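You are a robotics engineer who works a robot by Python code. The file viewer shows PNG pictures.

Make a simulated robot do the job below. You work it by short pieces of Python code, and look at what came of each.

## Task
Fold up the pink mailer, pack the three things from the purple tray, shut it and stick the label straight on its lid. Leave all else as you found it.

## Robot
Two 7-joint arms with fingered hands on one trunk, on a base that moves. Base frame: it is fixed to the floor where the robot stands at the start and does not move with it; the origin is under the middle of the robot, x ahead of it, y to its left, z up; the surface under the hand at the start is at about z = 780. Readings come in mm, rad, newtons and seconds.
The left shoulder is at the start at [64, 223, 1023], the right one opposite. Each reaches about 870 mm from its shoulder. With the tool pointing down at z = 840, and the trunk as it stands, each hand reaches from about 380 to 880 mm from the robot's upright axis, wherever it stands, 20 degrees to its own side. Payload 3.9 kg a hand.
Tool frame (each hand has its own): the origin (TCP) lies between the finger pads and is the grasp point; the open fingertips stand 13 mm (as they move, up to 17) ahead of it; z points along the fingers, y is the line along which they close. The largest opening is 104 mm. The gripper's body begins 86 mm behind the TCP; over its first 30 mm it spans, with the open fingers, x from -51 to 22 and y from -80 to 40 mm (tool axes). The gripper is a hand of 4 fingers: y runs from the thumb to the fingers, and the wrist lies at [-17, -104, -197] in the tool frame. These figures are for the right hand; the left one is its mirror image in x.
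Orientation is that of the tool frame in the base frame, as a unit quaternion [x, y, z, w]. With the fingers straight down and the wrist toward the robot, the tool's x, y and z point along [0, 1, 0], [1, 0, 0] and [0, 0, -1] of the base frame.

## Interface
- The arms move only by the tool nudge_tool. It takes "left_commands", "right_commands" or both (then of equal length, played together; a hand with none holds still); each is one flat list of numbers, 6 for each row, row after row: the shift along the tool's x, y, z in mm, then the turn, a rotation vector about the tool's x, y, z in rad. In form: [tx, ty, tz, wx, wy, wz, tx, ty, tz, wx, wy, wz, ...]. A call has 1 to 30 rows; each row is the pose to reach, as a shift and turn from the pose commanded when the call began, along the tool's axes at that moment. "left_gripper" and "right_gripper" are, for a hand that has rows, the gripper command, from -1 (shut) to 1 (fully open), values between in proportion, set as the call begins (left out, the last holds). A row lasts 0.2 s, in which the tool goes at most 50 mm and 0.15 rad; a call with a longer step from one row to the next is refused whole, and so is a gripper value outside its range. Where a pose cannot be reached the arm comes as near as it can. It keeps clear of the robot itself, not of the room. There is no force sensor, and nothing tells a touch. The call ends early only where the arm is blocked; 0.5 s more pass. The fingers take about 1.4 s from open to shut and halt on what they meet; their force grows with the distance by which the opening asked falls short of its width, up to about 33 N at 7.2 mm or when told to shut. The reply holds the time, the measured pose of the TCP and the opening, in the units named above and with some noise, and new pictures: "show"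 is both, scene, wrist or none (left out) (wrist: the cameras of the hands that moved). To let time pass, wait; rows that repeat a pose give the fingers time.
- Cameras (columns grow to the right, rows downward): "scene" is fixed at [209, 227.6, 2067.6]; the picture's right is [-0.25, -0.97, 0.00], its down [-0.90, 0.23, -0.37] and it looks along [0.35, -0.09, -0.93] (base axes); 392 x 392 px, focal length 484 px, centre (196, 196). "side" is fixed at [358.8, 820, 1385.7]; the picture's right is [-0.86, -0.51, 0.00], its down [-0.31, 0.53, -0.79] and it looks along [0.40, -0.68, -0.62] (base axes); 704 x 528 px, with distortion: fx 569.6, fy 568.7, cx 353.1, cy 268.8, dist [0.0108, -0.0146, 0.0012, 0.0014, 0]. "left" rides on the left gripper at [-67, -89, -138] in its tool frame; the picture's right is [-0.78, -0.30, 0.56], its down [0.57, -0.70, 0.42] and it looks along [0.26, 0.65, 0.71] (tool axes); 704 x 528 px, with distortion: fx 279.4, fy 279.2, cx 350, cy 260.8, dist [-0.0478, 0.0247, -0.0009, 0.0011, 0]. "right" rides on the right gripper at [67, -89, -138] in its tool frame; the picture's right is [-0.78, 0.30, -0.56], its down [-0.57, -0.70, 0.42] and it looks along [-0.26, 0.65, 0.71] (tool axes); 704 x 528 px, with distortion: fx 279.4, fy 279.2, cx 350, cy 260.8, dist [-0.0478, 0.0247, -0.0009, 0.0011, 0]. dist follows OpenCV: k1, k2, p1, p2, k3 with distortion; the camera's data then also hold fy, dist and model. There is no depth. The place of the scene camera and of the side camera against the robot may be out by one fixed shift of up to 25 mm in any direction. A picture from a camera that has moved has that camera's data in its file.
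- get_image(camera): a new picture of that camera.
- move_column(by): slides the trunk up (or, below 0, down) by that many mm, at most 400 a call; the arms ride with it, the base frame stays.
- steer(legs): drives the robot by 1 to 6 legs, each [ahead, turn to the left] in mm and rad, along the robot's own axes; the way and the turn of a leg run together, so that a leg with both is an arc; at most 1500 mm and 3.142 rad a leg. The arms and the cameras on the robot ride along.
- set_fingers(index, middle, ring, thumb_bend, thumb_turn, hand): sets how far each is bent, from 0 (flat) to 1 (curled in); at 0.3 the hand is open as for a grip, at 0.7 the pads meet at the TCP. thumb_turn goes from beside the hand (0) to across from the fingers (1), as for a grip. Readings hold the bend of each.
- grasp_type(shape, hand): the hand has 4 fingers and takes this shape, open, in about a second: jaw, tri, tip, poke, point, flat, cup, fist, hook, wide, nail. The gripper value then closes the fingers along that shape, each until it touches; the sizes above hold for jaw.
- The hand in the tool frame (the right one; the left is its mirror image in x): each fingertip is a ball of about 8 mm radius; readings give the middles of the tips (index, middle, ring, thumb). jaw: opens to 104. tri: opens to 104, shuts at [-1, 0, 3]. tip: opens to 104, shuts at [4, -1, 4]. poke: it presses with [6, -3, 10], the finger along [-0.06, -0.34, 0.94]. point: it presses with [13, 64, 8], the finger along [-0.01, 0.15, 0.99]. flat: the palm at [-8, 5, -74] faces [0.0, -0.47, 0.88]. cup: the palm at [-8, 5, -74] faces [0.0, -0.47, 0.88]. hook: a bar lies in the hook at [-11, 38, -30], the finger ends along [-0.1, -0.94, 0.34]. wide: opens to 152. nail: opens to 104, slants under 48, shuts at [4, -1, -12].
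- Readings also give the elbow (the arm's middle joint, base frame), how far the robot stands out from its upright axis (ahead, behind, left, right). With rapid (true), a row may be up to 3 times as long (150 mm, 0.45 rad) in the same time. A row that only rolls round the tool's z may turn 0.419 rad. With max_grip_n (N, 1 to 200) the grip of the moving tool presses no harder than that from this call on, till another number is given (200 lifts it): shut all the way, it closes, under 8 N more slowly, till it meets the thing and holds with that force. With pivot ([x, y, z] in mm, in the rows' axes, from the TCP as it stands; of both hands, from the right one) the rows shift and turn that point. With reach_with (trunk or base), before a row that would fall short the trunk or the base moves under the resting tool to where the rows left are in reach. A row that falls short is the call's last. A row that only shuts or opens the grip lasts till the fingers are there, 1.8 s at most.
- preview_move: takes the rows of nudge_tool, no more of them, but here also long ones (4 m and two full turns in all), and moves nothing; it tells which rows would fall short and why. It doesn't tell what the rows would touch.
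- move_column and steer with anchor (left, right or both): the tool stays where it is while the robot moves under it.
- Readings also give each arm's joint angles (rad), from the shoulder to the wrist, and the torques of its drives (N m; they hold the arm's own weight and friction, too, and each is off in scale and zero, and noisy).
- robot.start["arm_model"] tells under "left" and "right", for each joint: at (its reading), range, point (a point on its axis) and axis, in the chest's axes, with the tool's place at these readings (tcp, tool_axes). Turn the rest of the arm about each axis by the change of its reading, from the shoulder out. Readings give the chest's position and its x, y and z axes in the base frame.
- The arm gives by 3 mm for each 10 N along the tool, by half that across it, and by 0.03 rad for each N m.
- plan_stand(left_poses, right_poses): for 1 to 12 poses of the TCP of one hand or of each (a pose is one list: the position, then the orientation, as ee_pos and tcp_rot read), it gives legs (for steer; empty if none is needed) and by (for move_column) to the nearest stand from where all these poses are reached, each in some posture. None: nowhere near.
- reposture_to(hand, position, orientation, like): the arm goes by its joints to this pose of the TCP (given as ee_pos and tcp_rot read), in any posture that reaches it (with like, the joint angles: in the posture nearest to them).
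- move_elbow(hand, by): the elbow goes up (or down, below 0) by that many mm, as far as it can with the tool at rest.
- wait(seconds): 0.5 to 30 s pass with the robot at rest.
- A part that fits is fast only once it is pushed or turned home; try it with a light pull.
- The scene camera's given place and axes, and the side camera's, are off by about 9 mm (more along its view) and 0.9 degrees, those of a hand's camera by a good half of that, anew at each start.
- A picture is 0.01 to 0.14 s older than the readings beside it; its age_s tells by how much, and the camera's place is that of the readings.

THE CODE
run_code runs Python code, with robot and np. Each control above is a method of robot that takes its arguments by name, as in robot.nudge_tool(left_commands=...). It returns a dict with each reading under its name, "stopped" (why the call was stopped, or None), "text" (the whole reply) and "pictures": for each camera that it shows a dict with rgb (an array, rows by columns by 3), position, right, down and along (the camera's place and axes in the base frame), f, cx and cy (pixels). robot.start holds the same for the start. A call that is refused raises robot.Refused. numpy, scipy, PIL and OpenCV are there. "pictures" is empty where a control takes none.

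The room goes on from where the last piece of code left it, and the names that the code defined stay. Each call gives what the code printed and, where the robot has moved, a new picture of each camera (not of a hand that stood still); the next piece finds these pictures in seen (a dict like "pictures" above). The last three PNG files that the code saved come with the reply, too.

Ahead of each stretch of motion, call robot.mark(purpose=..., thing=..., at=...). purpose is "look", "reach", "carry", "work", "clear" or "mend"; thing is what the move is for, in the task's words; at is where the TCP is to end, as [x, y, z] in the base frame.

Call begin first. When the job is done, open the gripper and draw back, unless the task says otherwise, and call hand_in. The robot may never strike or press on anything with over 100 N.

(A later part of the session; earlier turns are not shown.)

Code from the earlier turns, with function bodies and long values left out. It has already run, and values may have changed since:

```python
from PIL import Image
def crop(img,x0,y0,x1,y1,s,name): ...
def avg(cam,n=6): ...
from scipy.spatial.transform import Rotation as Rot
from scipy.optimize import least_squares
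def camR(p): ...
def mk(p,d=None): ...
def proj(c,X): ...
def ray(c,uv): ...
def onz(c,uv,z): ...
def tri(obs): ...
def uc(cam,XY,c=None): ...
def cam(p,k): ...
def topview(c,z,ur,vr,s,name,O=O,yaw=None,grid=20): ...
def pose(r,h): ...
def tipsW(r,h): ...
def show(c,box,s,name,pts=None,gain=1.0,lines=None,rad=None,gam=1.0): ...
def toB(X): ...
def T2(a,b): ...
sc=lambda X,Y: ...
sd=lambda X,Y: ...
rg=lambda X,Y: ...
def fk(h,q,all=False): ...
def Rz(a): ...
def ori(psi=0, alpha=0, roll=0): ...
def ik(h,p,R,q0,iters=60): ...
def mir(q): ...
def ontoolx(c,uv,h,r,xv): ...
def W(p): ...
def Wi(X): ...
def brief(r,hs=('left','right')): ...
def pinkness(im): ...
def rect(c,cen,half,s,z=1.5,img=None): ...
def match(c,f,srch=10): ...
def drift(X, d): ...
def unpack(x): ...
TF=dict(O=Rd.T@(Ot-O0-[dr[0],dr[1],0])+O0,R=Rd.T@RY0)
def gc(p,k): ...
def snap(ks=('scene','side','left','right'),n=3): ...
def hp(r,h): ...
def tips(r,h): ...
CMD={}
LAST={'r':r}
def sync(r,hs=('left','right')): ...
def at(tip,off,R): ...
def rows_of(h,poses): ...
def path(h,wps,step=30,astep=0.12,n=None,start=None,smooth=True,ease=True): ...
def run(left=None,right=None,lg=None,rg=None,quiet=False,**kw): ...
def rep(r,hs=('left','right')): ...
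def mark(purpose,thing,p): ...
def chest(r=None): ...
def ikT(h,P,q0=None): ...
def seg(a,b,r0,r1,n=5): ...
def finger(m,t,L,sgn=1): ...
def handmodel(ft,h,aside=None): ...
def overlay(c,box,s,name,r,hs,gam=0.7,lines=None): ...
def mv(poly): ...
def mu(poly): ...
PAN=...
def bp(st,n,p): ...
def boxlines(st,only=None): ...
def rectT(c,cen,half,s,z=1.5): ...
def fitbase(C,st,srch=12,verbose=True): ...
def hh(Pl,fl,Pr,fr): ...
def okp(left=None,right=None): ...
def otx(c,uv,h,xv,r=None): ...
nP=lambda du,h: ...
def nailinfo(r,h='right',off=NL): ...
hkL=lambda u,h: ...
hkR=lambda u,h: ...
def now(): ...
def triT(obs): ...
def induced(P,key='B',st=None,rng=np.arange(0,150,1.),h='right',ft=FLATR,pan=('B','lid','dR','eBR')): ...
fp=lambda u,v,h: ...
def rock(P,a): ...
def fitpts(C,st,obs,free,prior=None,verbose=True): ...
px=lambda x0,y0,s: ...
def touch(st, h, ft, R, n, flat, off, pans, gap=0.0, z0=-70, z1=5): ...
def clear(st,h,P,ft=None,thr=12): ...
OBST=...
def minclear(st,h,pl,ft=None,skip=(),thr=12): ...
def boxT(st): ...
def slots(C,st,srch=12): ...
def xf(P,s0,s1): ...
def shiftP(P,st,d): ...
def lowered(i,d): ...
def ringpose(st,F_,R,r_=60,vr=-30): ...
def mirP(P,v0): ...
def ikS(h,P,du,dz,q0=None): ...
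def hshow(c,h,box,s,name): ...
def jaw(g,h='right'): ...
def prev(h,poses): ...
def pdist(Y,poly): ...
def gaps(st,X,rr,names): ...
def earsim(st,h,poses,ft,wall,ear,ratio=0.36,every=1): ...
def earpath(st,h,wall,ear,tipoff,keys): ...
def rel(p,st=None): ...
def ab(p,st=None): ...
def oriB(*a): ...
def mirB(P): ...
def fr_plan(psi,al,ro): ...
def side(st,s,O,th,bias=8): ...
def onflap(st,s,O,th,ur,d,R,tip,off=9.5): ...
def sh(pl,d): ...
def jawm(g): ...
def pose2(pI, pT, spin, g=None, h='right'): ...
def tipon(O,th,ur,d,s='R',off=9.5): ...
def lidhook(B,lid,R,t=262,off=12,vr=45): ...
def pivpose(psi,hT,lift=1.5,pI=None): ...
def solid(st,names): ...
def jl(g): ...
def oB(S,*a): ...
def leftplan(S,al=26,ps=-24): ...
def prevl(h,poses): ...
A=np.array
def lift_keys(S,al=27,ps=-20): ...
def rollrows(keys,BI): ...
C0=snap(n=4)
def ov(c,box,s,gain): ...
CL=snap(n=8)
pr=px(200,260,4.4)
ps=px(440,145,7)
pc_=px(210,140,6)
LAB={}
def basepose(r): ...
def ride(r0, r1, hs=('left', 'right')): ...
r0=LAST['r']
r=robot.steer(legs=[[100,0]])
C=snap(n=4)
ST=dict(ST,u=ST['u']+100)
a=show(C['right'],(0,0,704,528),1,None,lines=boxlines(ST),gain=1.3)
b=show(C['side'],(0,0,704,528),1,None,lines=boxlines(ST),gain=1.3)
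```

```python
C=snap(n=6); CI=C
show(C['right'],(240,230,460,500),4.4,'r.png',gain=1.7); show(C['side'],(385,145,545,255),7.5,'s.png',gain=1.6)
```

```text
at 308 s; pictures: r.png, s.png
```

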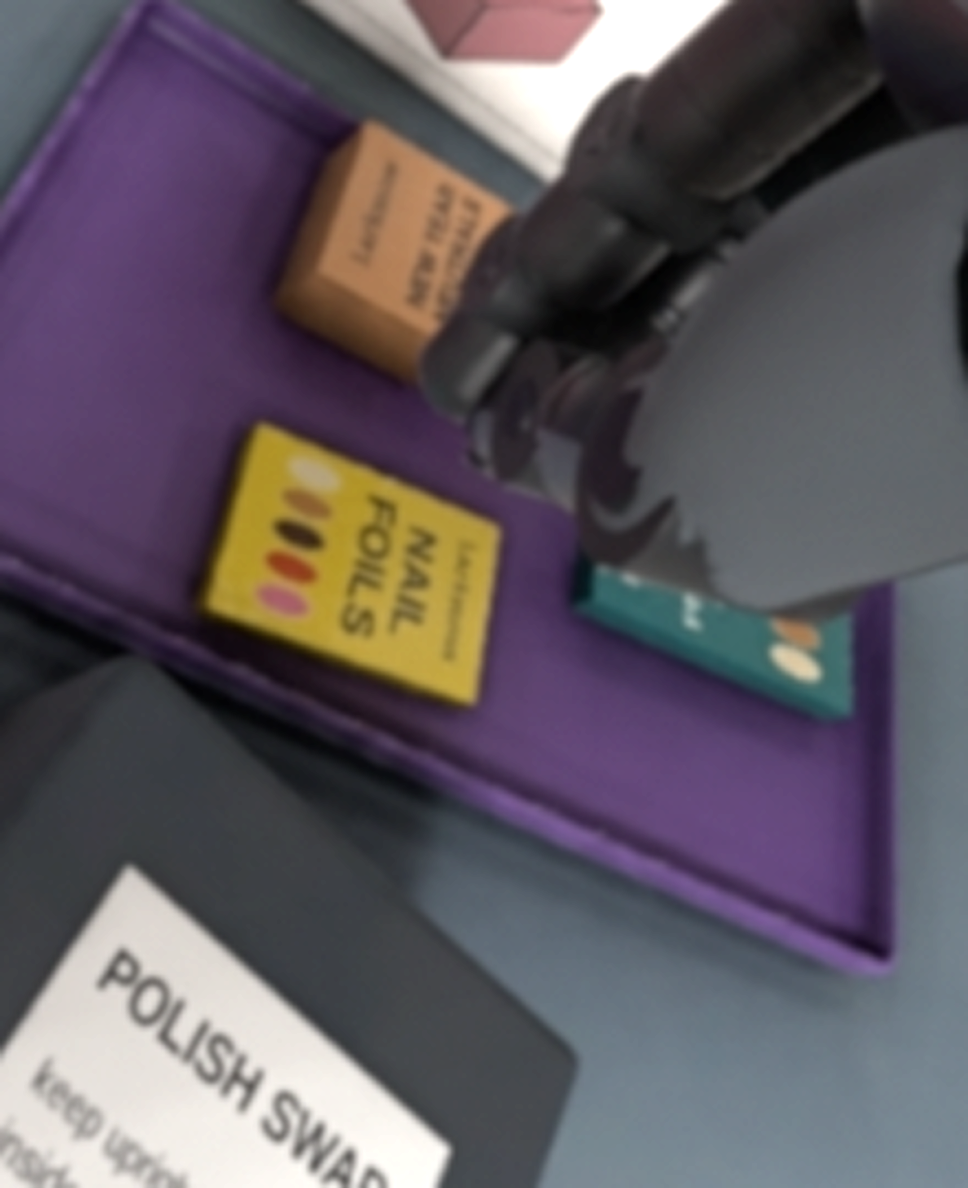

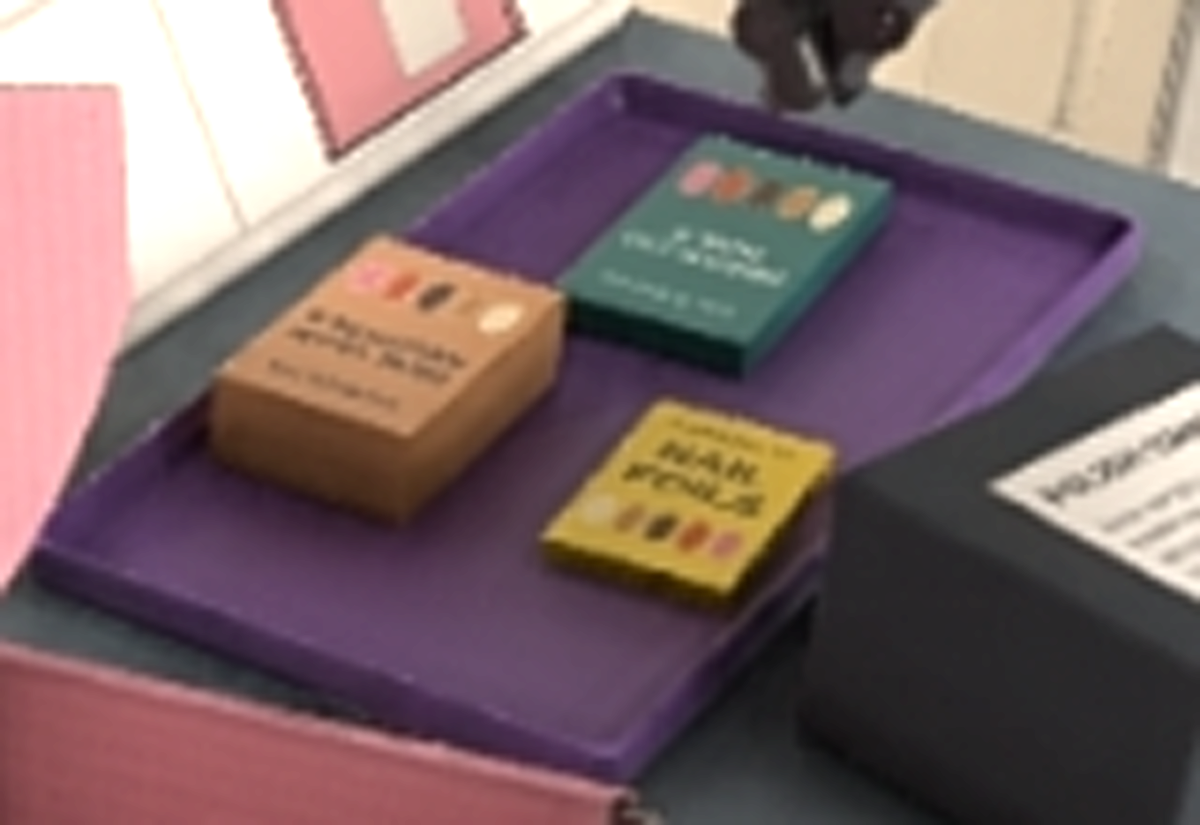

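```python
pr=px(240,230,4.4); ps=px(385,145,7.5)
for n,a,b in [('bFL',(367,120),(215,376)),('bNL',(316,268),(411,437)),('bNLb',(277,298),(405,522)),('yFL',(257,423),(542,540)),('yNL',(206,607),(730,596)),('yNR',(474,703),(835,448)),('yFR',(500,526),(658,400)),('tNL',(589,598),(748,346)),('tNLb',(573,604),(744,374)),('tNR',(850,712),(893,182)),('labfl',(128,864),(988,486))]:
    X,e=tri([(C['right'],pr(*a)),(C['side'],ps(*b))]); print(n,X,e,'| right only',onz(C['right'],pr(*a),X[2]),'side only',onz(C['side'],ps(*b),X[2]))
for n,b,z in [('bNR',(566,293),31),('bFR',(376,237),31),('tFL',(556,283),13.5),('tFR',(706,135),13.5)]: print(n,onz(C['side'],ps(*b),z))
obs=[('side','F',(-147,-115),A([472,252.])),('side','oL',(-76,118),A([418,387.])),('side','F',(-147,115),A([423,350.])),('side','dR',(263,-171.5),A([401,156.])),('side','lid',(292,105),A([306,218.])),('side','iR',(72,-199),A([381,233.])),
('right','oR',(-76,-118),A([52,344.])),('right','oR',(76,-192),A([157,163.])),('right','oR',(-76,-192),A([37,311.])),('right','dR',(263,-171.5),A([241,81.])),('right','dR',(210,-171.5),A([221,144.])),('left','oL',(-76,118),A([445,277.])),('left','oL',(-76,192),A([400,214.])),('left','F',(-147,-115),A([311,100.]))]
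S1=fitpts(C,dict(ST,u=-17,v=-83,yaw=15.5),obs,['u','v','yaw','F','B','lid','dR'],prior={'B':3,'F':3})
a=show(C['right'],(0,0,704,528),1,None,lines=boxlines(S1),gain=1.3); b=show(C['side'],(0,0,704,528),1,None,lines=boxlines(S1),gain=1.3)
Image.fromarray(np.hstack([a,b])).save('w.png'); print(rel(tips(r,'left'),S1))
```

```text
bFL [ 153.8 -369.    28.4] [0.0, 0.0] | right only [ 153.8 -369.    28.4] side only [ 153.8 -369.    28.4]
bNL [  96.2 -374.2   29.7] [0.4, 0.3] | right only [  96.8 -374.2   29.7] side only [  95.5 -373.8   29.7]
bNLb [  96.6 -374.5    4.2] [1.3, 0.8] | right only [  98.6 -374.5    4.2] side only [  94.6 -373.5    4.2]
yFL [  59.8 -384.     7.5] [0.0, 0.0] | right only [  59.8 -384.     7.5] side only [  59.8 -384.     7.5]
yNL [  10.1 -392.1    7.2] [0.7, 0.4] | right only [  10.8 -392.     7.2] side only [   9.2 -392.     7.2]
yNR [  22.8 -470.9    8.3] [0.1, 0.1] | right only [  22.6 -470.9    8.3] side only [  23.  -470.9    8.3]
yFR [  72.6 -464.1    7.6] [0.1, 0.1] | right only [  72.5 -464.1    7.6] side only [  72.8 -464.1    7.6]
tNL [  64.4 -496.2   13.2] [0.1, 0.1] | right only [  64.6 -496.2   13.2] side only [  64.2 -496.1   13.2]
tNLb [  65.2 -497.7    3.4] [0.3, 0.2] | right only [  65.6 -497.7    3.4] side only [  64.8 -497.6    3.4]
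tNR [  78.6 -604.9   13.8] [0.0, 0.0] | right only [  78.6 -604.9   13.8] side only [  78.6 -604.9   13.8]
labfl [ -57.5 -376.9   73.7] [0.6, 0.2] | right only [ -57.1 -376.7   73.7] side only [ -57.9 -377.    73.7]
bNR [ 103.1 -461.6   31. ]
bFR [ 160.4 -455.5   31. ]
tFL [ 123.2 -492.6   13.5]
tFR [ 135.9 -597.2   13.5]
{'u': -16.4, 'v': -82.8, 'yaw': 16.1, 'F': 84.2, 'B': 84.9, 'lid': 0.8, 'dR': 24.9} res [1.3 0.3 3.3 0.6 5.5 1.4 3.7 5.5 1.9 1.7 1.5 0.5 3.3 4.3]
[[-23.  107.   29.6]
 [ -3.3 105.9  30.1]
 [ 15.4 105.2  35.1]
 [-14.2 124.3  32. ]]
at 308 s; pictures: w.png
```

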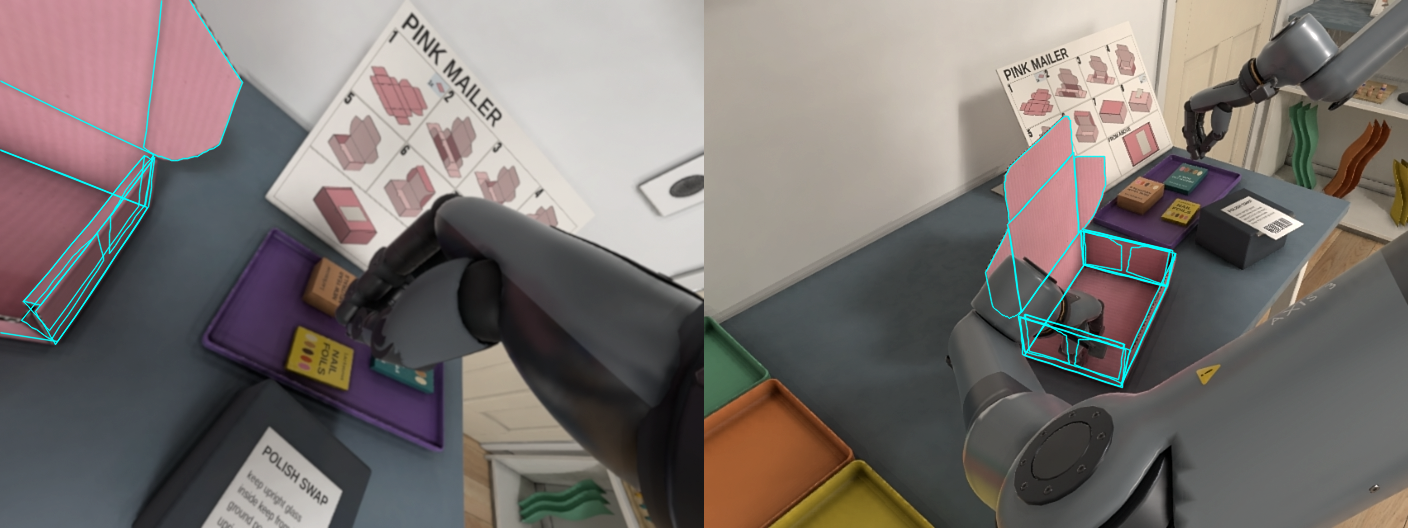

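```python
ST=dict(S1)
OBST=[o for o in OBST if o[0] not in ('printer','brown','label')]+[('printer',A([-135.,-400,0]),A([-27.,-338,75])),('printer2',A([-160.,-476,0]),A([-38.,-400,75])),('label',A([-187.,-450,70]),A([-56.,-349,76]))]
IT={'brown':dict(c=A([128.9,-415.8]),yaw=5,w=58,l=89,top=29.5),'teal':dict(c=A([100.5,-548.]),yaw=7.3,w=58,l=108,top=13.3),'yellow':dict(c=A([41.3,-427.8]),yaw=9,w=50.4,l=80.3,top=8.2)}
def itlines(it,z=None):
    p=[np.r_[it['c'],it['top'] if z is None else z]+Rz(it['yaw'])@[a*it['w']/2,b*it['l']/2,0] for a,b in ((1,1),(1,-1),(-1,-1),(-1,1),(1,1))]; return [A(p)]
BR=A([0.5,3,0])
it=IT['brown']; G=(np.r_[it['c'],25]+Rz(5)@[0,4,0]+BR,ori(5,0,0))
pre=(G[0]+[-4,0,62],G[1])
pr_=path('right',[(A([85,-398,135.]),ori(4,1,0)),pre],step=30)
print(len(pr_),clear(ST,'right',G,jawm(0.55),25))
for g in (0.1,0.35): print(clear(ST,'right',(ab((0,-15,25.5)),oriB(0,0,0)),jawm(g),20),hh(CMD['left'],jl(-.85),(ab((0,-15,25.5)),oriB(0,0,0)),jawm(g)))
if okp(right=pr_+[G]):
    mark('reach','brown box from the purple tray',G[0])
    r=run(right=pr_,rg=0.55)
    C=snap(['right','side'],2)
    ft=A(r['right_fingertips']); Pm=hp(r,'right'); land=Pm[0]+ft@Pm[1].T+(G[0]-pre[0])
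    print(((land-np.r_[it['c'],0])@Rz(it['yaw'])).round(1))
    show(C['right'],(150,130,550,500),2.6,'r.png',gain=1.5,lines=itlines(it)+itlines(IT['yellow'])+itlines(IT['teal']),pts=land)
```

```text
7 {'table': (14.5, 'i11'), 'ptray': (0.0, 'i11'), 'sheet': (0.4, 'm5')}
{'base': (12.0, 'i11', 'in'), 'B': (12.2, 'm5', 'in'), 'lid': (16.1, 'm5', 'in'), 'table': (15.0, 'i11')} (61, 'palm', 'cam')
{'base': (12.0, 'i11', 'in'), 'B': (9.9, 'm5', 'in'), 'lid': (13.1, 'm5', 'in'), 'table': (15.0, 'i11')} (61, 'palm', 'cam')
right tcp [ 124.9 -410.9   86.9] err [-0.2 -2.1 -0.1] aerr [-0.1 -0.3  0.2] gap 81.6 q [  72.   65. -114.   84.   33.  -16.   84.] elb [-242. -520.  499.]
    tips [[170.7, -396.1, 83.1], [173.9, -417.6, 84.2], [176.6, -440.6, 87.3], [76.1, -415.2, 84.4]] bend [0.39, 0.39, 0.39, 0.39, 0.99]
[[ 47.4  15.6  21.1]
 [ 48.7  -6.   22.2]
 [ 49.3 -29.2  25.3]
 [-48.6   4.8  22.4]]
at 312 s; pictures: scene, right, side, r.png
```

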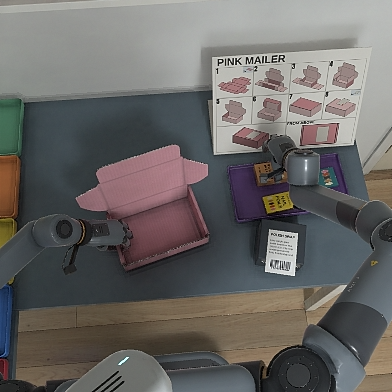

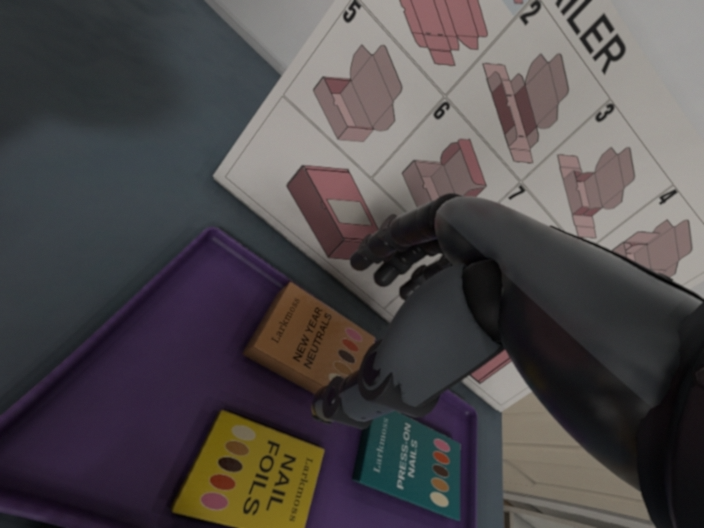

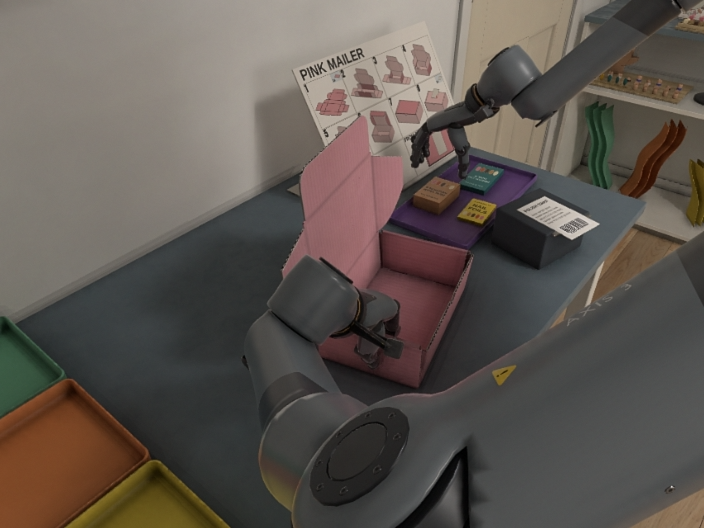

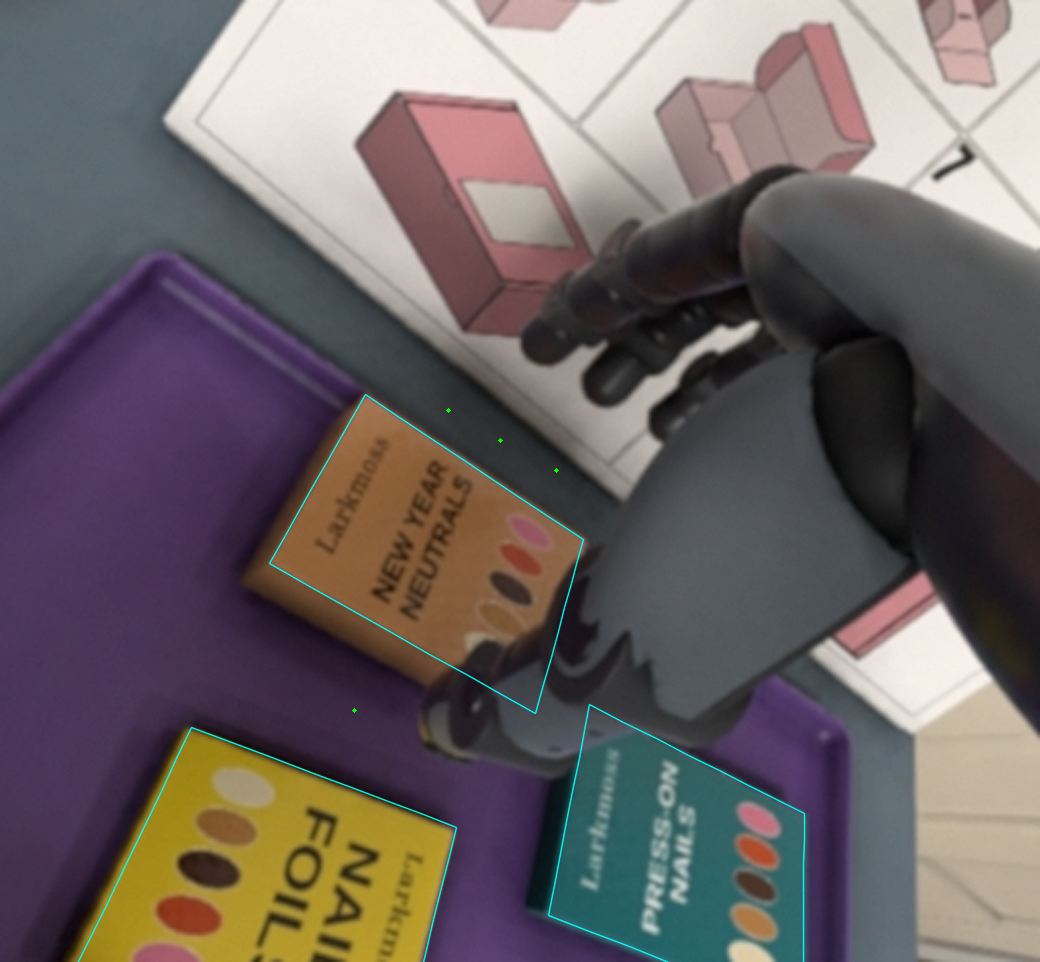

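```python
print('sheet foot',onz(C['right'],(214,178),0),onz(C['right'],(502,411),0))
G=(G[0]+[0,0,1.2],G[1])
r=run(right=path('right',[G],step=22),quiet=True)
r=run(right=[G],rg=-1,max_grip_n=15)
print(r['right_fingertips'])
```

```text
sheet foot [ 209.9 -257.8    0. ] [ 212.9 -687.2    0. ]
right tcp [ 130.7 -411.3   25.9] err [ 1.7 -2.5 -0.3] aerr [-0.2 -0.6  0.3] gap 53.8 q [  61.   57. -107.   71.   28.  -13.   85.] elb [-237. -502.  442.]
    tips [[166.4, -398.0, 23.1], [167.9, -419.3, 22.5], [167.8, -441.3, 26.5], [97.9, -414.8, 22.2]] bend [0.48, 0.48, 0.49, 0.51, 1.0]
[[9.9, 36.7, 3.1], [-11.4, 36.3, 3.8], [-33.3, 34.2, -0.1], [-0.5, -33.0, 3.4]]
at 316 s; pictures: scene, right, side
```

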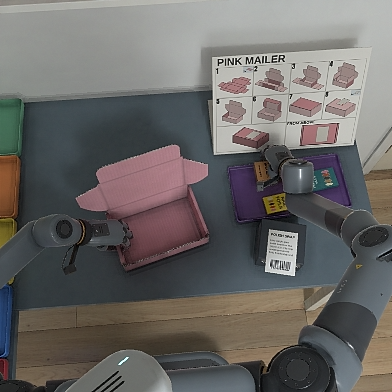

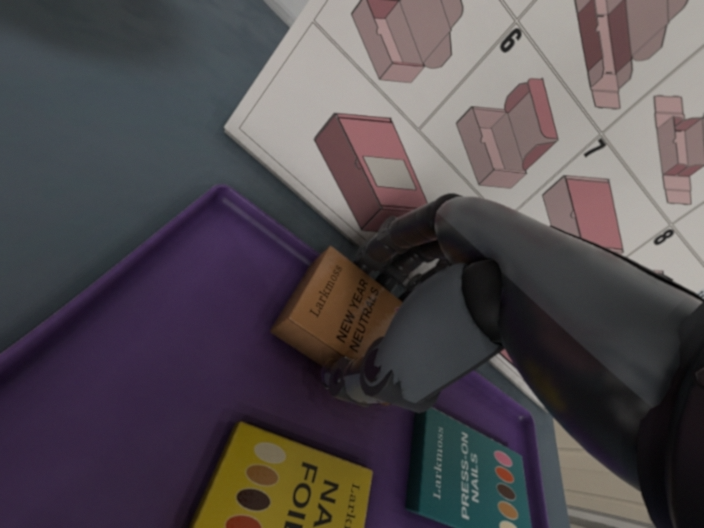

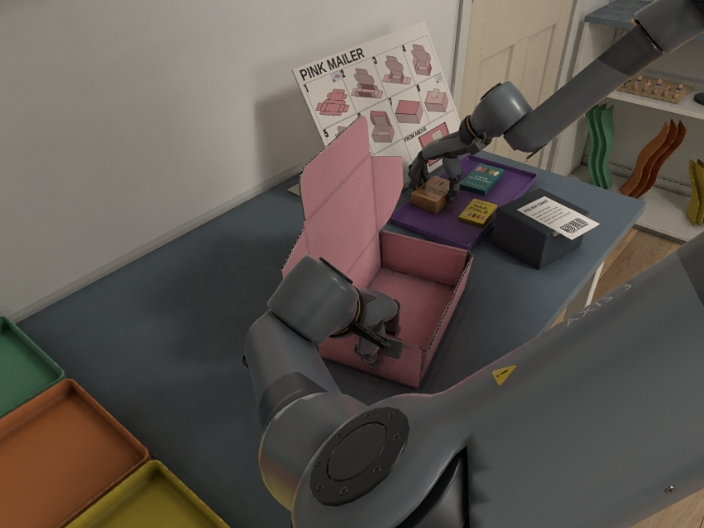

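```python
CS=snap(['right'],3)
def itclear(it,G,pl,st):
    # least distance from the carried thing to the mailer and the obstacles
    pts=np.array([[a*it['w']/2,b*it['l']/2,z] for a in (-1,0,1) for b in np.linspace(-1,1,7) for z in (1.0,it['top'])])@Rz(it['yaw']).T+np.r_[it['c'],0]
    loc=(pts-(G[0]-BR))@G[1]; best={}
    Tm=boxT(st)
    for i,P in enumerate(pl):
        X=P[0]-BR+loc@P[1].T
        for n in ('F','B','iL','iR','oR','tR','lid','dR','dL'):
            d=pdist((X-Tm[n][1])@Tm[n][0],PAN[n][3]).min()
            if d<20 and d<best.get(n,(99,))[0]: best[n]=(round(float(d),1),i)
        for n,lo,hi in OBST:
            if n in('table','ptray'): continue
            d=np.linalg.norm(np.maximum(np.maximum(lo-X,X-hi),0),axis=1).min()
            if d<20 and d<best.get(n,(99,))[0]: best[n]=(round(float(d),1),i)
    return best
PL=(ab((-2,-12,26.8))+BR,oriB(0,0,0))
w=[(G[0]+[-5,0,35],G[1]),(A([85,-385,108.]),ori(8,0,0)),(ab((-22,-245,132)),oriB(-2,0,0)),(ab((-28,-135,136)),oriB(0,0,0)),(ab((-10,-40,125)),oriB(0,0,0)),(ab((-3,-14,85))+BR,oriB(0,0,0)),PL]
pr_=path('right',w,step=34); fg=A(LAST['r']['right_fingertips'])
print(len(pr_),minclear(ST,'right',pr_,fg,thr=20),itclear(IT['brown'],G,pr_,ST))
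if okp(right=pr_):
    mark('carry','brown box into the pink mailer',PL[0])
    r=run(right=pr_)
    C=snap(n=2); show(C['left'],(200,60,500,340),3,'l.png',gain=1.7)
```

```text
18 {'sheet': (6.5, 'm5', 0), 'lid': (15.1, 'm5', 16), 'B': (12.9, 'm5', 17), 'base': (13.5, 'm11', 17), 'table': (16.5, 'm11', 17)} {}
right tcp [-17.1 -96.2  30.9] err [-2.6 -4.3  4.1] aerr [ 0.2 -0.1  0.4] gap 53.1 q [  64.   39. -108.   99.   12.  -49.  103.] elb [-192. -424.  412.]
    tips [[15.0, -76.8, 27.5], [21.0, -96.8, 27.2], [25.0, -116.8, 31.2], [-48.6, -106.0, 27.4]] bend [0.48, 0.49, 0.5, 0.51, 1.0]
at 320 s; pictures: scene, right, side, l.png
```

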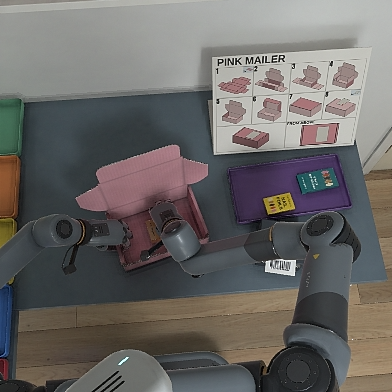

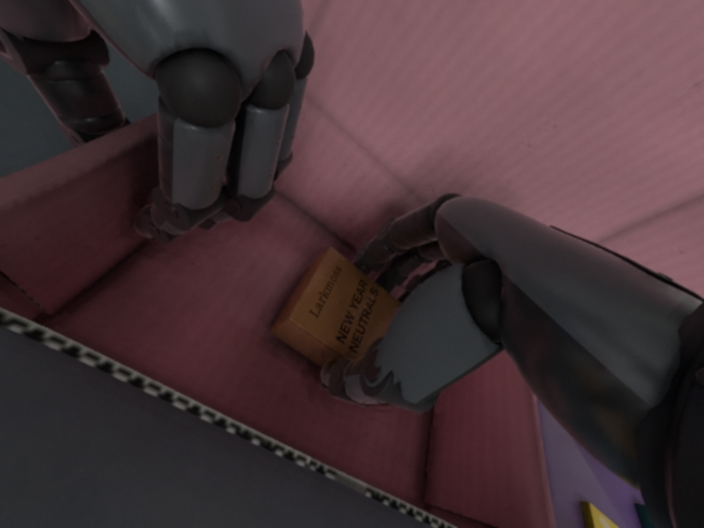

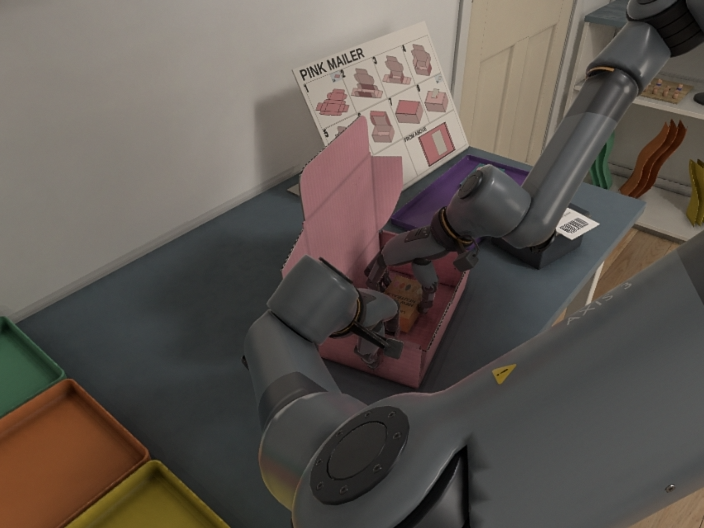

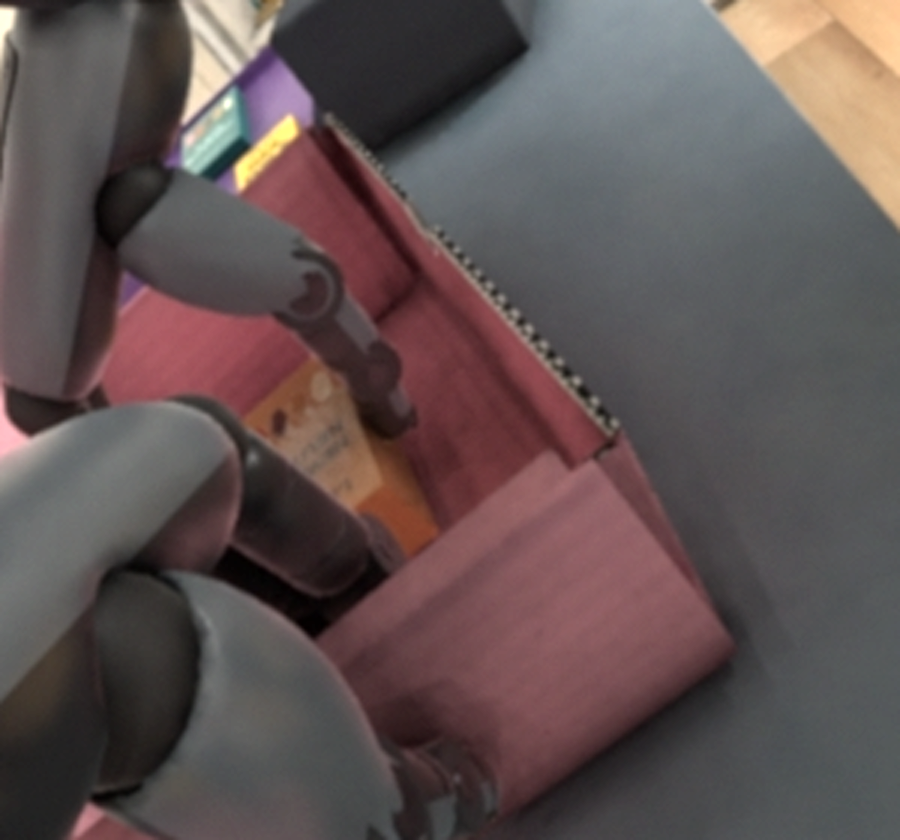

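```python
mark('clear','brown box',PL[0]+[0,0,90])
r=run(right=[CMD['right']],rg=0.5,quiet=True); print(rel(hp(r,'right')[0]),r['right_finger_gap'])
it=IT['teal']; G=(np.r_[it['c'],16.0]+Rz(it['yaw'])@[-1,5,0]+BR,ori(it['yaw'],0,0)); pre=(G[0]+[-2,0,45],G[1])
w=[(ab((-4,-16,80))+BR,oriB(0,0,0)),(ab((-16,-50,112)),oriB(0,0,0)),(ab((-34,-135,118)),oriB(0,0,0)),(ab((-26,-245,118)),oriB(-2,0,0)),(A([75,-470,100.]),ori(9,0,0)),pre]
pr_=path('right',w,step=38)
print(len(pr_),minclear(ST,'right',pr_,jawm(.5),thr=20),clear(ST,'right',G,jawm(.5),20))
if okp(right=pr_+[G]):
    mark('reach','teal box from the purple tray',G[0])
    r=run(right=pr_)
    C=snap(n=3)
    ft=A(r['right_fingertips']); Pm=hp(r,'right'); land=Pm[0]+ft@Pm[1].T+(G[0]-pre[0])
    print(((land-np.r_[it['c'],0])@Rz(it['yaw'])).round(1))
    show(C['right'],(100,130,550,528),2.4,'r.png',gain=1.5,lines=itlines(IT['yellow'])+itlines(IT['teal']),pts=land)
    show(C['side'],(330,200,520,400),4.5,'s.png',gain=1.7,lines=boxlines(ST,['F','oR','oL','B']))
```

```text
[ -3.6 -12.4  30. ] 79.5
17 {'B': (15.9, 'm7', 0), 'lid': (12.1, 'm5', 0)} {'table': (5.5, 'i11'), 'ptray': (-8.0, 'i11')}
right tcp [  95.9 -545.5   63. ] err [-1.5 -5.3  2. ] aerr [ 0.3 -0.   0.2] gap 79.8 q [  67.   70. -120.   71.   35.    5.   78.] elb [-269. -542.  491.]
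    tips [[140.8, -528.8, 59.2], [142.8, -550.1, 59.4], [145.9, -573.2, 61.6], [48.2, -551.4, 59.3]] bend [0.4, 0.4, 0.4, 0.39, 0.99]
[[ 44.4  13.7  14.2]
 [ 43.7  -7.7  14.4]
 [ 43.8 -31.   16.6]
 [-50.3   3.   14.3]]
at 325 s; pictures: scene, right, side, r.png, s.png
```

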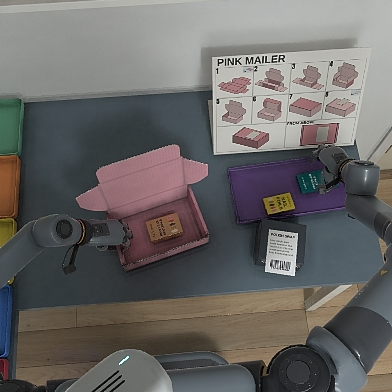

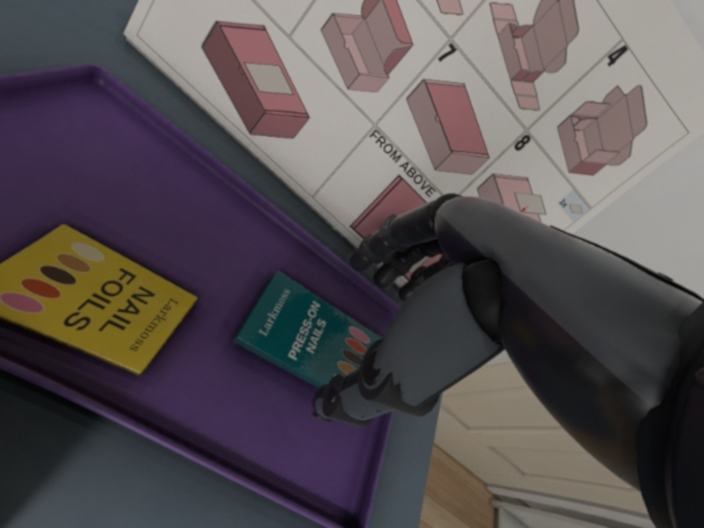

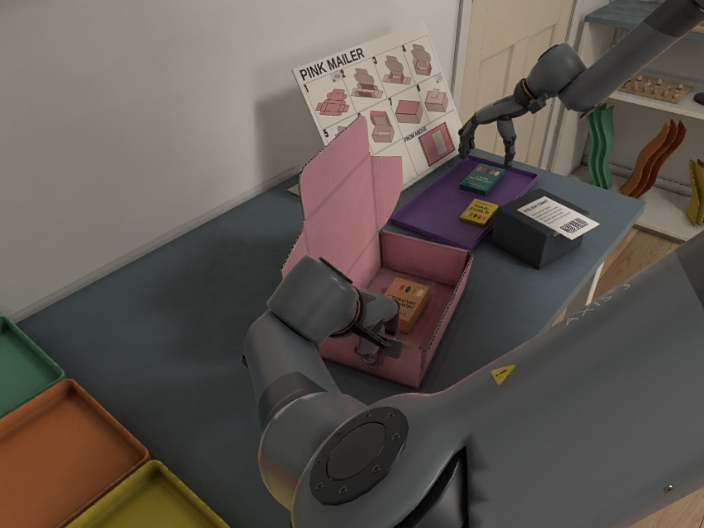

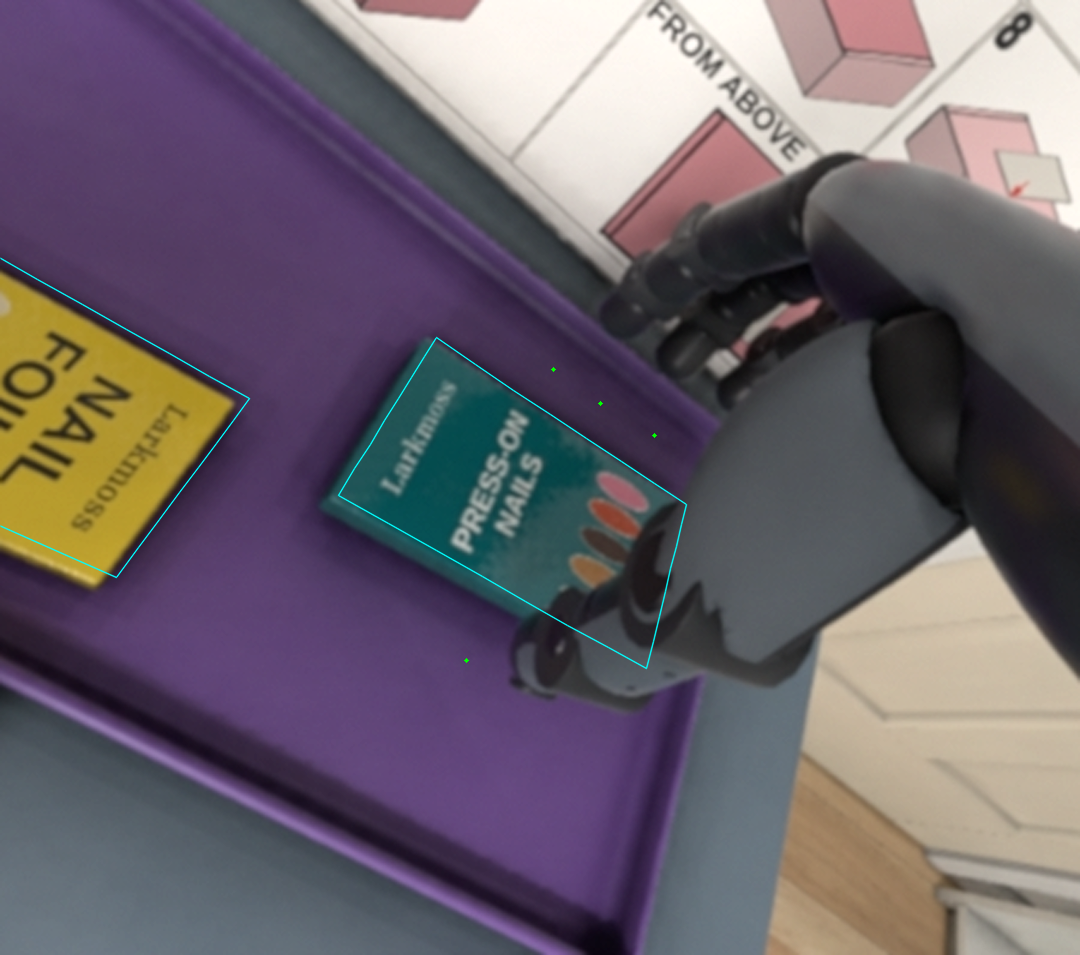

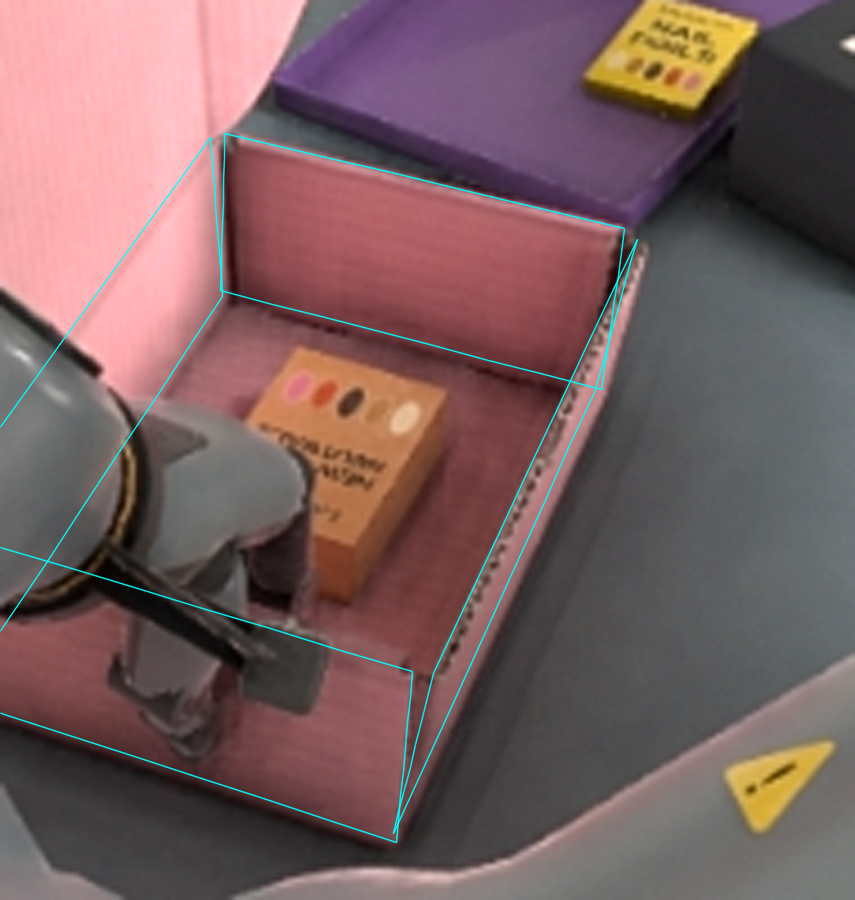

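```python
G=(G[0]+[1.5,1.5,-2.5],G[1])
r=run(right=path('right',[G],step=18)); print(r['right_joint torques'])
r=run(right=[G],rg=-1,max_grip_n=15); print(r['right_fingertips'])
```

```text
right tcp [ 101.7 -541.8   16.9] err [ 0.8 -3.1  3.4] aerr [-0.1 -0.3  0.2] gap 79.4 q [  58.   62. -114.   60.   37.    6.   75.] elb [-260. -527.  442.]
    tips [[146.6, -525.1, 13.2], [148.6, -546.4, 13.6], [151.7, -569.5, 16.0], [54.0, -547.7, 13.0]] bend [0.4, 0.41, 0.4, 0.39, 0.99]
[14.71, 7.4, 7.72, -3.81, -0.02, 0.06, -0.19]
right tcp [ 101.7 -542.    15.5] err [ 0.8 -3.3  2. ] aerr [-0.1 -0.1  0. ] gap 61.0 q [  58.   62. -115.   60.   37.    6.   75.] elb [-263. -527.  442.]
    tips [[138.7, -527.1, 11.1], [137.2, -548.3, 12.4], [139.0, -569.3, 15.0], [62.5, -547.2, 12.6]] bend [0.46, 0.5, 0.5, 0.46, 1.0]
[[10.1, 38.6, 4.4], [-10.8, 34.4, 3.2], [-31.8, 33.5, 0.6], [-0.1, -39.5, 2.8]]
at 328 s; pictures: scene, right, side
```

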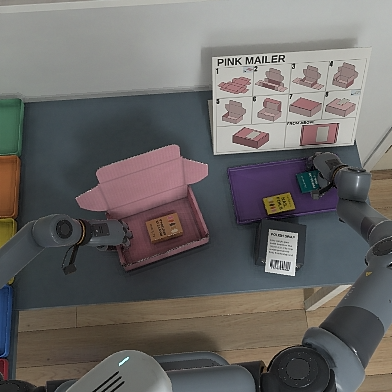

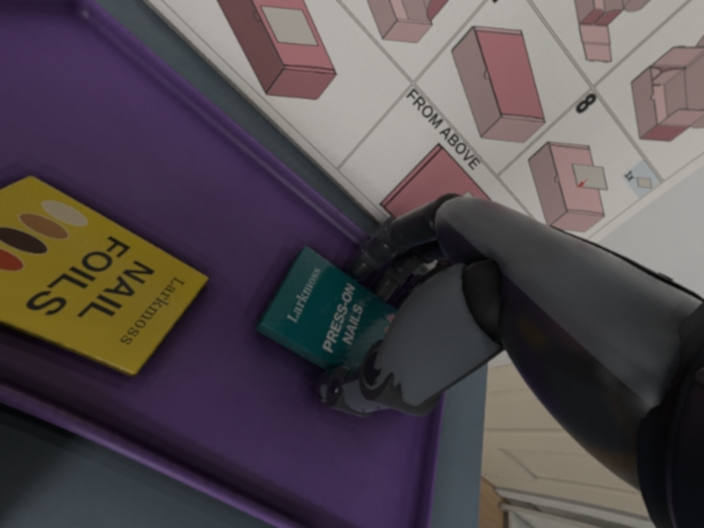

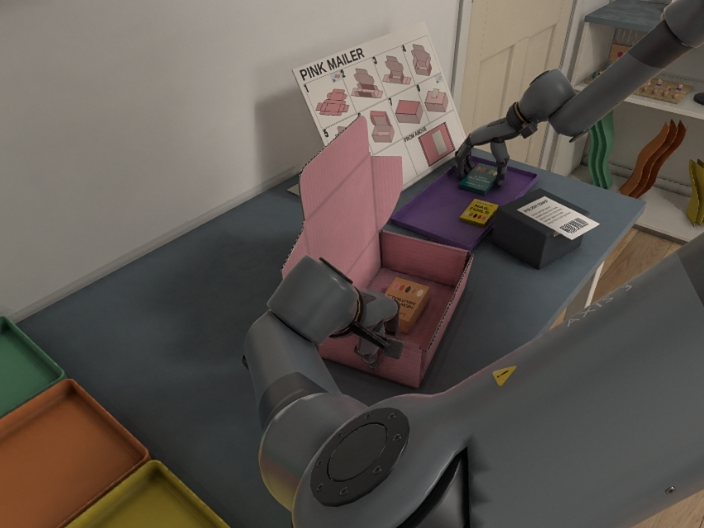

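```python
PL=(ab((-2,-10,0))+BR+[1.5,1.5,0],oriB(0,0,0))
mark('carry','teal box into the pink mailer',PL[0]+[0,0,42])
up=(G[0]+[-3,3,34],G[1])
r=run(right=[(G[0]+[0,0,z],G[1]) for z in (4,12,23)]+[up]); print(r['right_fingertips'])
C=snap(['right','side','scene'],2); show(C['right'],(200,180,480,440),3.5,'r.png',gain=1.7)
pc_=px(0,0,1)
show(C['scene'],(120,190,220,270),9,'c.png',gain=1.3,lines=boxlines(ST,['base']))
```

```text
right tcp [  99.2 -538.5   48.3] err [ 1.3 -2.8  0.8] aerr [-0.1 -0.1  0. ] gap 50.4 q [  63.   68. -116.   69.   35.    4.   76.] elb [-265. -538.  475.]
    tips [[130.2, -524.3, 44.6], [132.3, -545.2, 43.8], [130.3, -566.7, 48.9], [62.8, -544.1, 46.2]] bend [0.51, 0.52, 0.54, 0.49, 1.0]
[[10.1, 32.6, 3.7], [-10.9, 32.0, 4.6], [-32.0, 27.3, -0.5], [-0.9, -36.8, 2.0]]
at 329 s; pictures: scene, right, side, r.png, c.png
```

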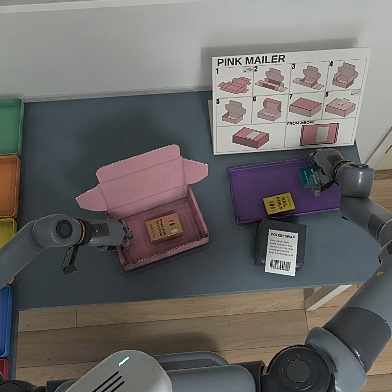

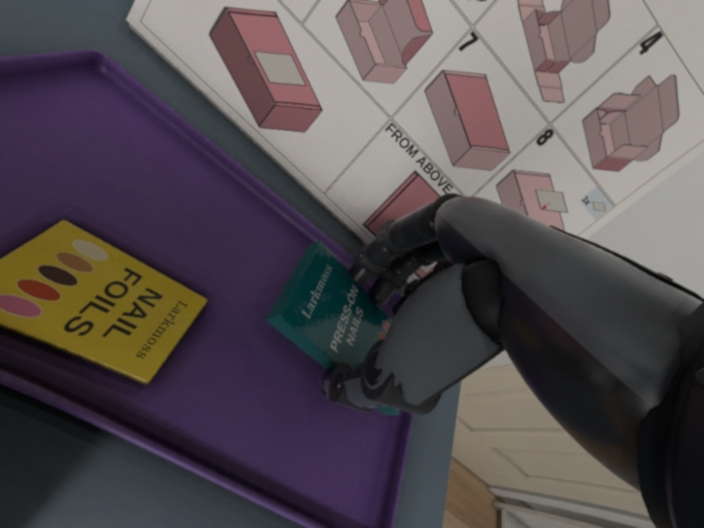

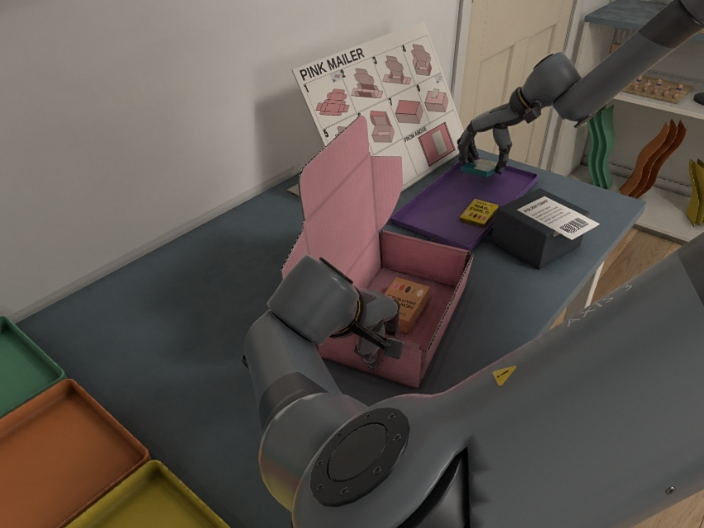

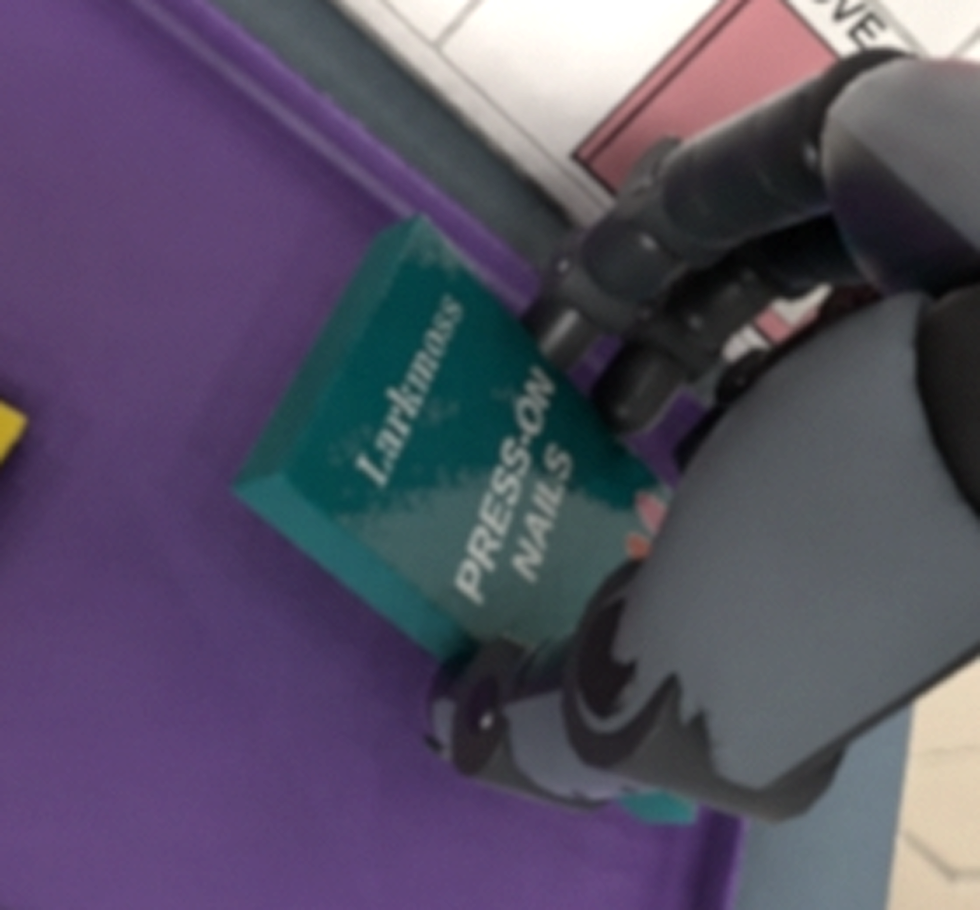

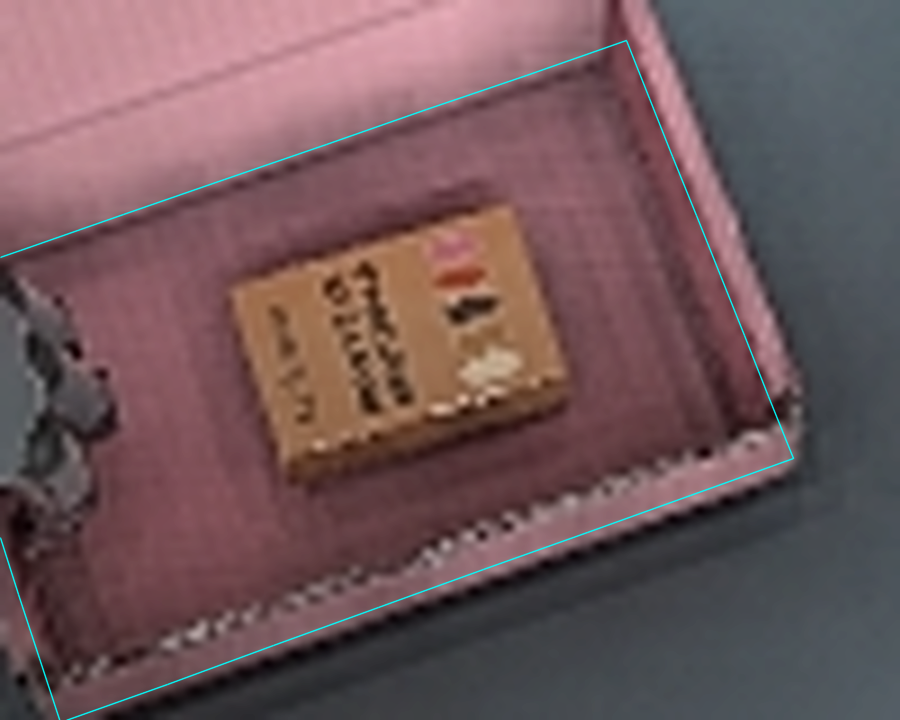

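```python
C=snap(['right','side'],4)
show(C['side'],(440,130,530,200),12,'s.png',gain=1.7)
pr=px(200,180,3.5)
it=IT['teal']; th_=12.3
def itpose(x): return A(x[:3]),Rz(x[3])@Rot.from_euler('xy',x[4:6],degrees=True).as_matrix()
ob=[((1,1,0),pr(420,215)),((-1,1,0),pr(285,472)),((-1,1,-1),pr(233,487)),((1,1,-1),pr(385,228)),((-1,-1,-1),pr(690,822))]
def f(x):
    t,R=itpose(x); return np.r_[np.concatenate([proj(C['right'],t+R@(A(p)*[29,54,th_]))[0]-uv for p,uv in ob]),(x[0]-97)/3,(x[2]-45)/5]
so=least_squares(f,[97,-545,45,7,10,0]); print(so.x,so.fun.round(1)); XT=so.x
t,R=itpose(XT); L=[A([t+R@(A(p)*[29,54,th_]) for p in [(1,1,z),(1,-1,z),(-1,-1,z),(-1,1,z),(1,1,z)]]) for z in (0,-1)]
a=show(C['side'],(440,130,530,200),8,None,gain=1.7,lines=L); b=show(C['right'],(250,220,450,420),2.8,None,gain=1.7,lines=L)
Image.fromarray(np.hstack([a,b])).save('s.png')
print(((tips(r,'right')-t)@R).round(1))
pc_=px(120,190,9); print([rel(onz(C0['scene'] if 0 else gc(avg('scene',2),'scene'),pc_(*p),30)) for p in ((230,287),(512,203),(565,378),(285,462))])
```

```text
[  99.9 -545.7   48.     6.6    9.6    3.8] [ 1.3 -2.1 -0.9 -0.7  0.7  1.1 -0.9  2.1 -0.3 -0.1  1.   0.6]
[[ 32.7  17.4  -4.1]
 [ 32.5  -3.5  -1.5]
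 [ 27.7 -23.6   6.8]
 [-36.5   5.1  -5.1]]
[array([28.7, 27.4, 30. ]), array([ 24.2, -62.4,  30. ]), array([-34.4, -58.3,  30. ]), array([-29.8,  29.5,  30. ])]
at 329 s; pictures: s.png
```

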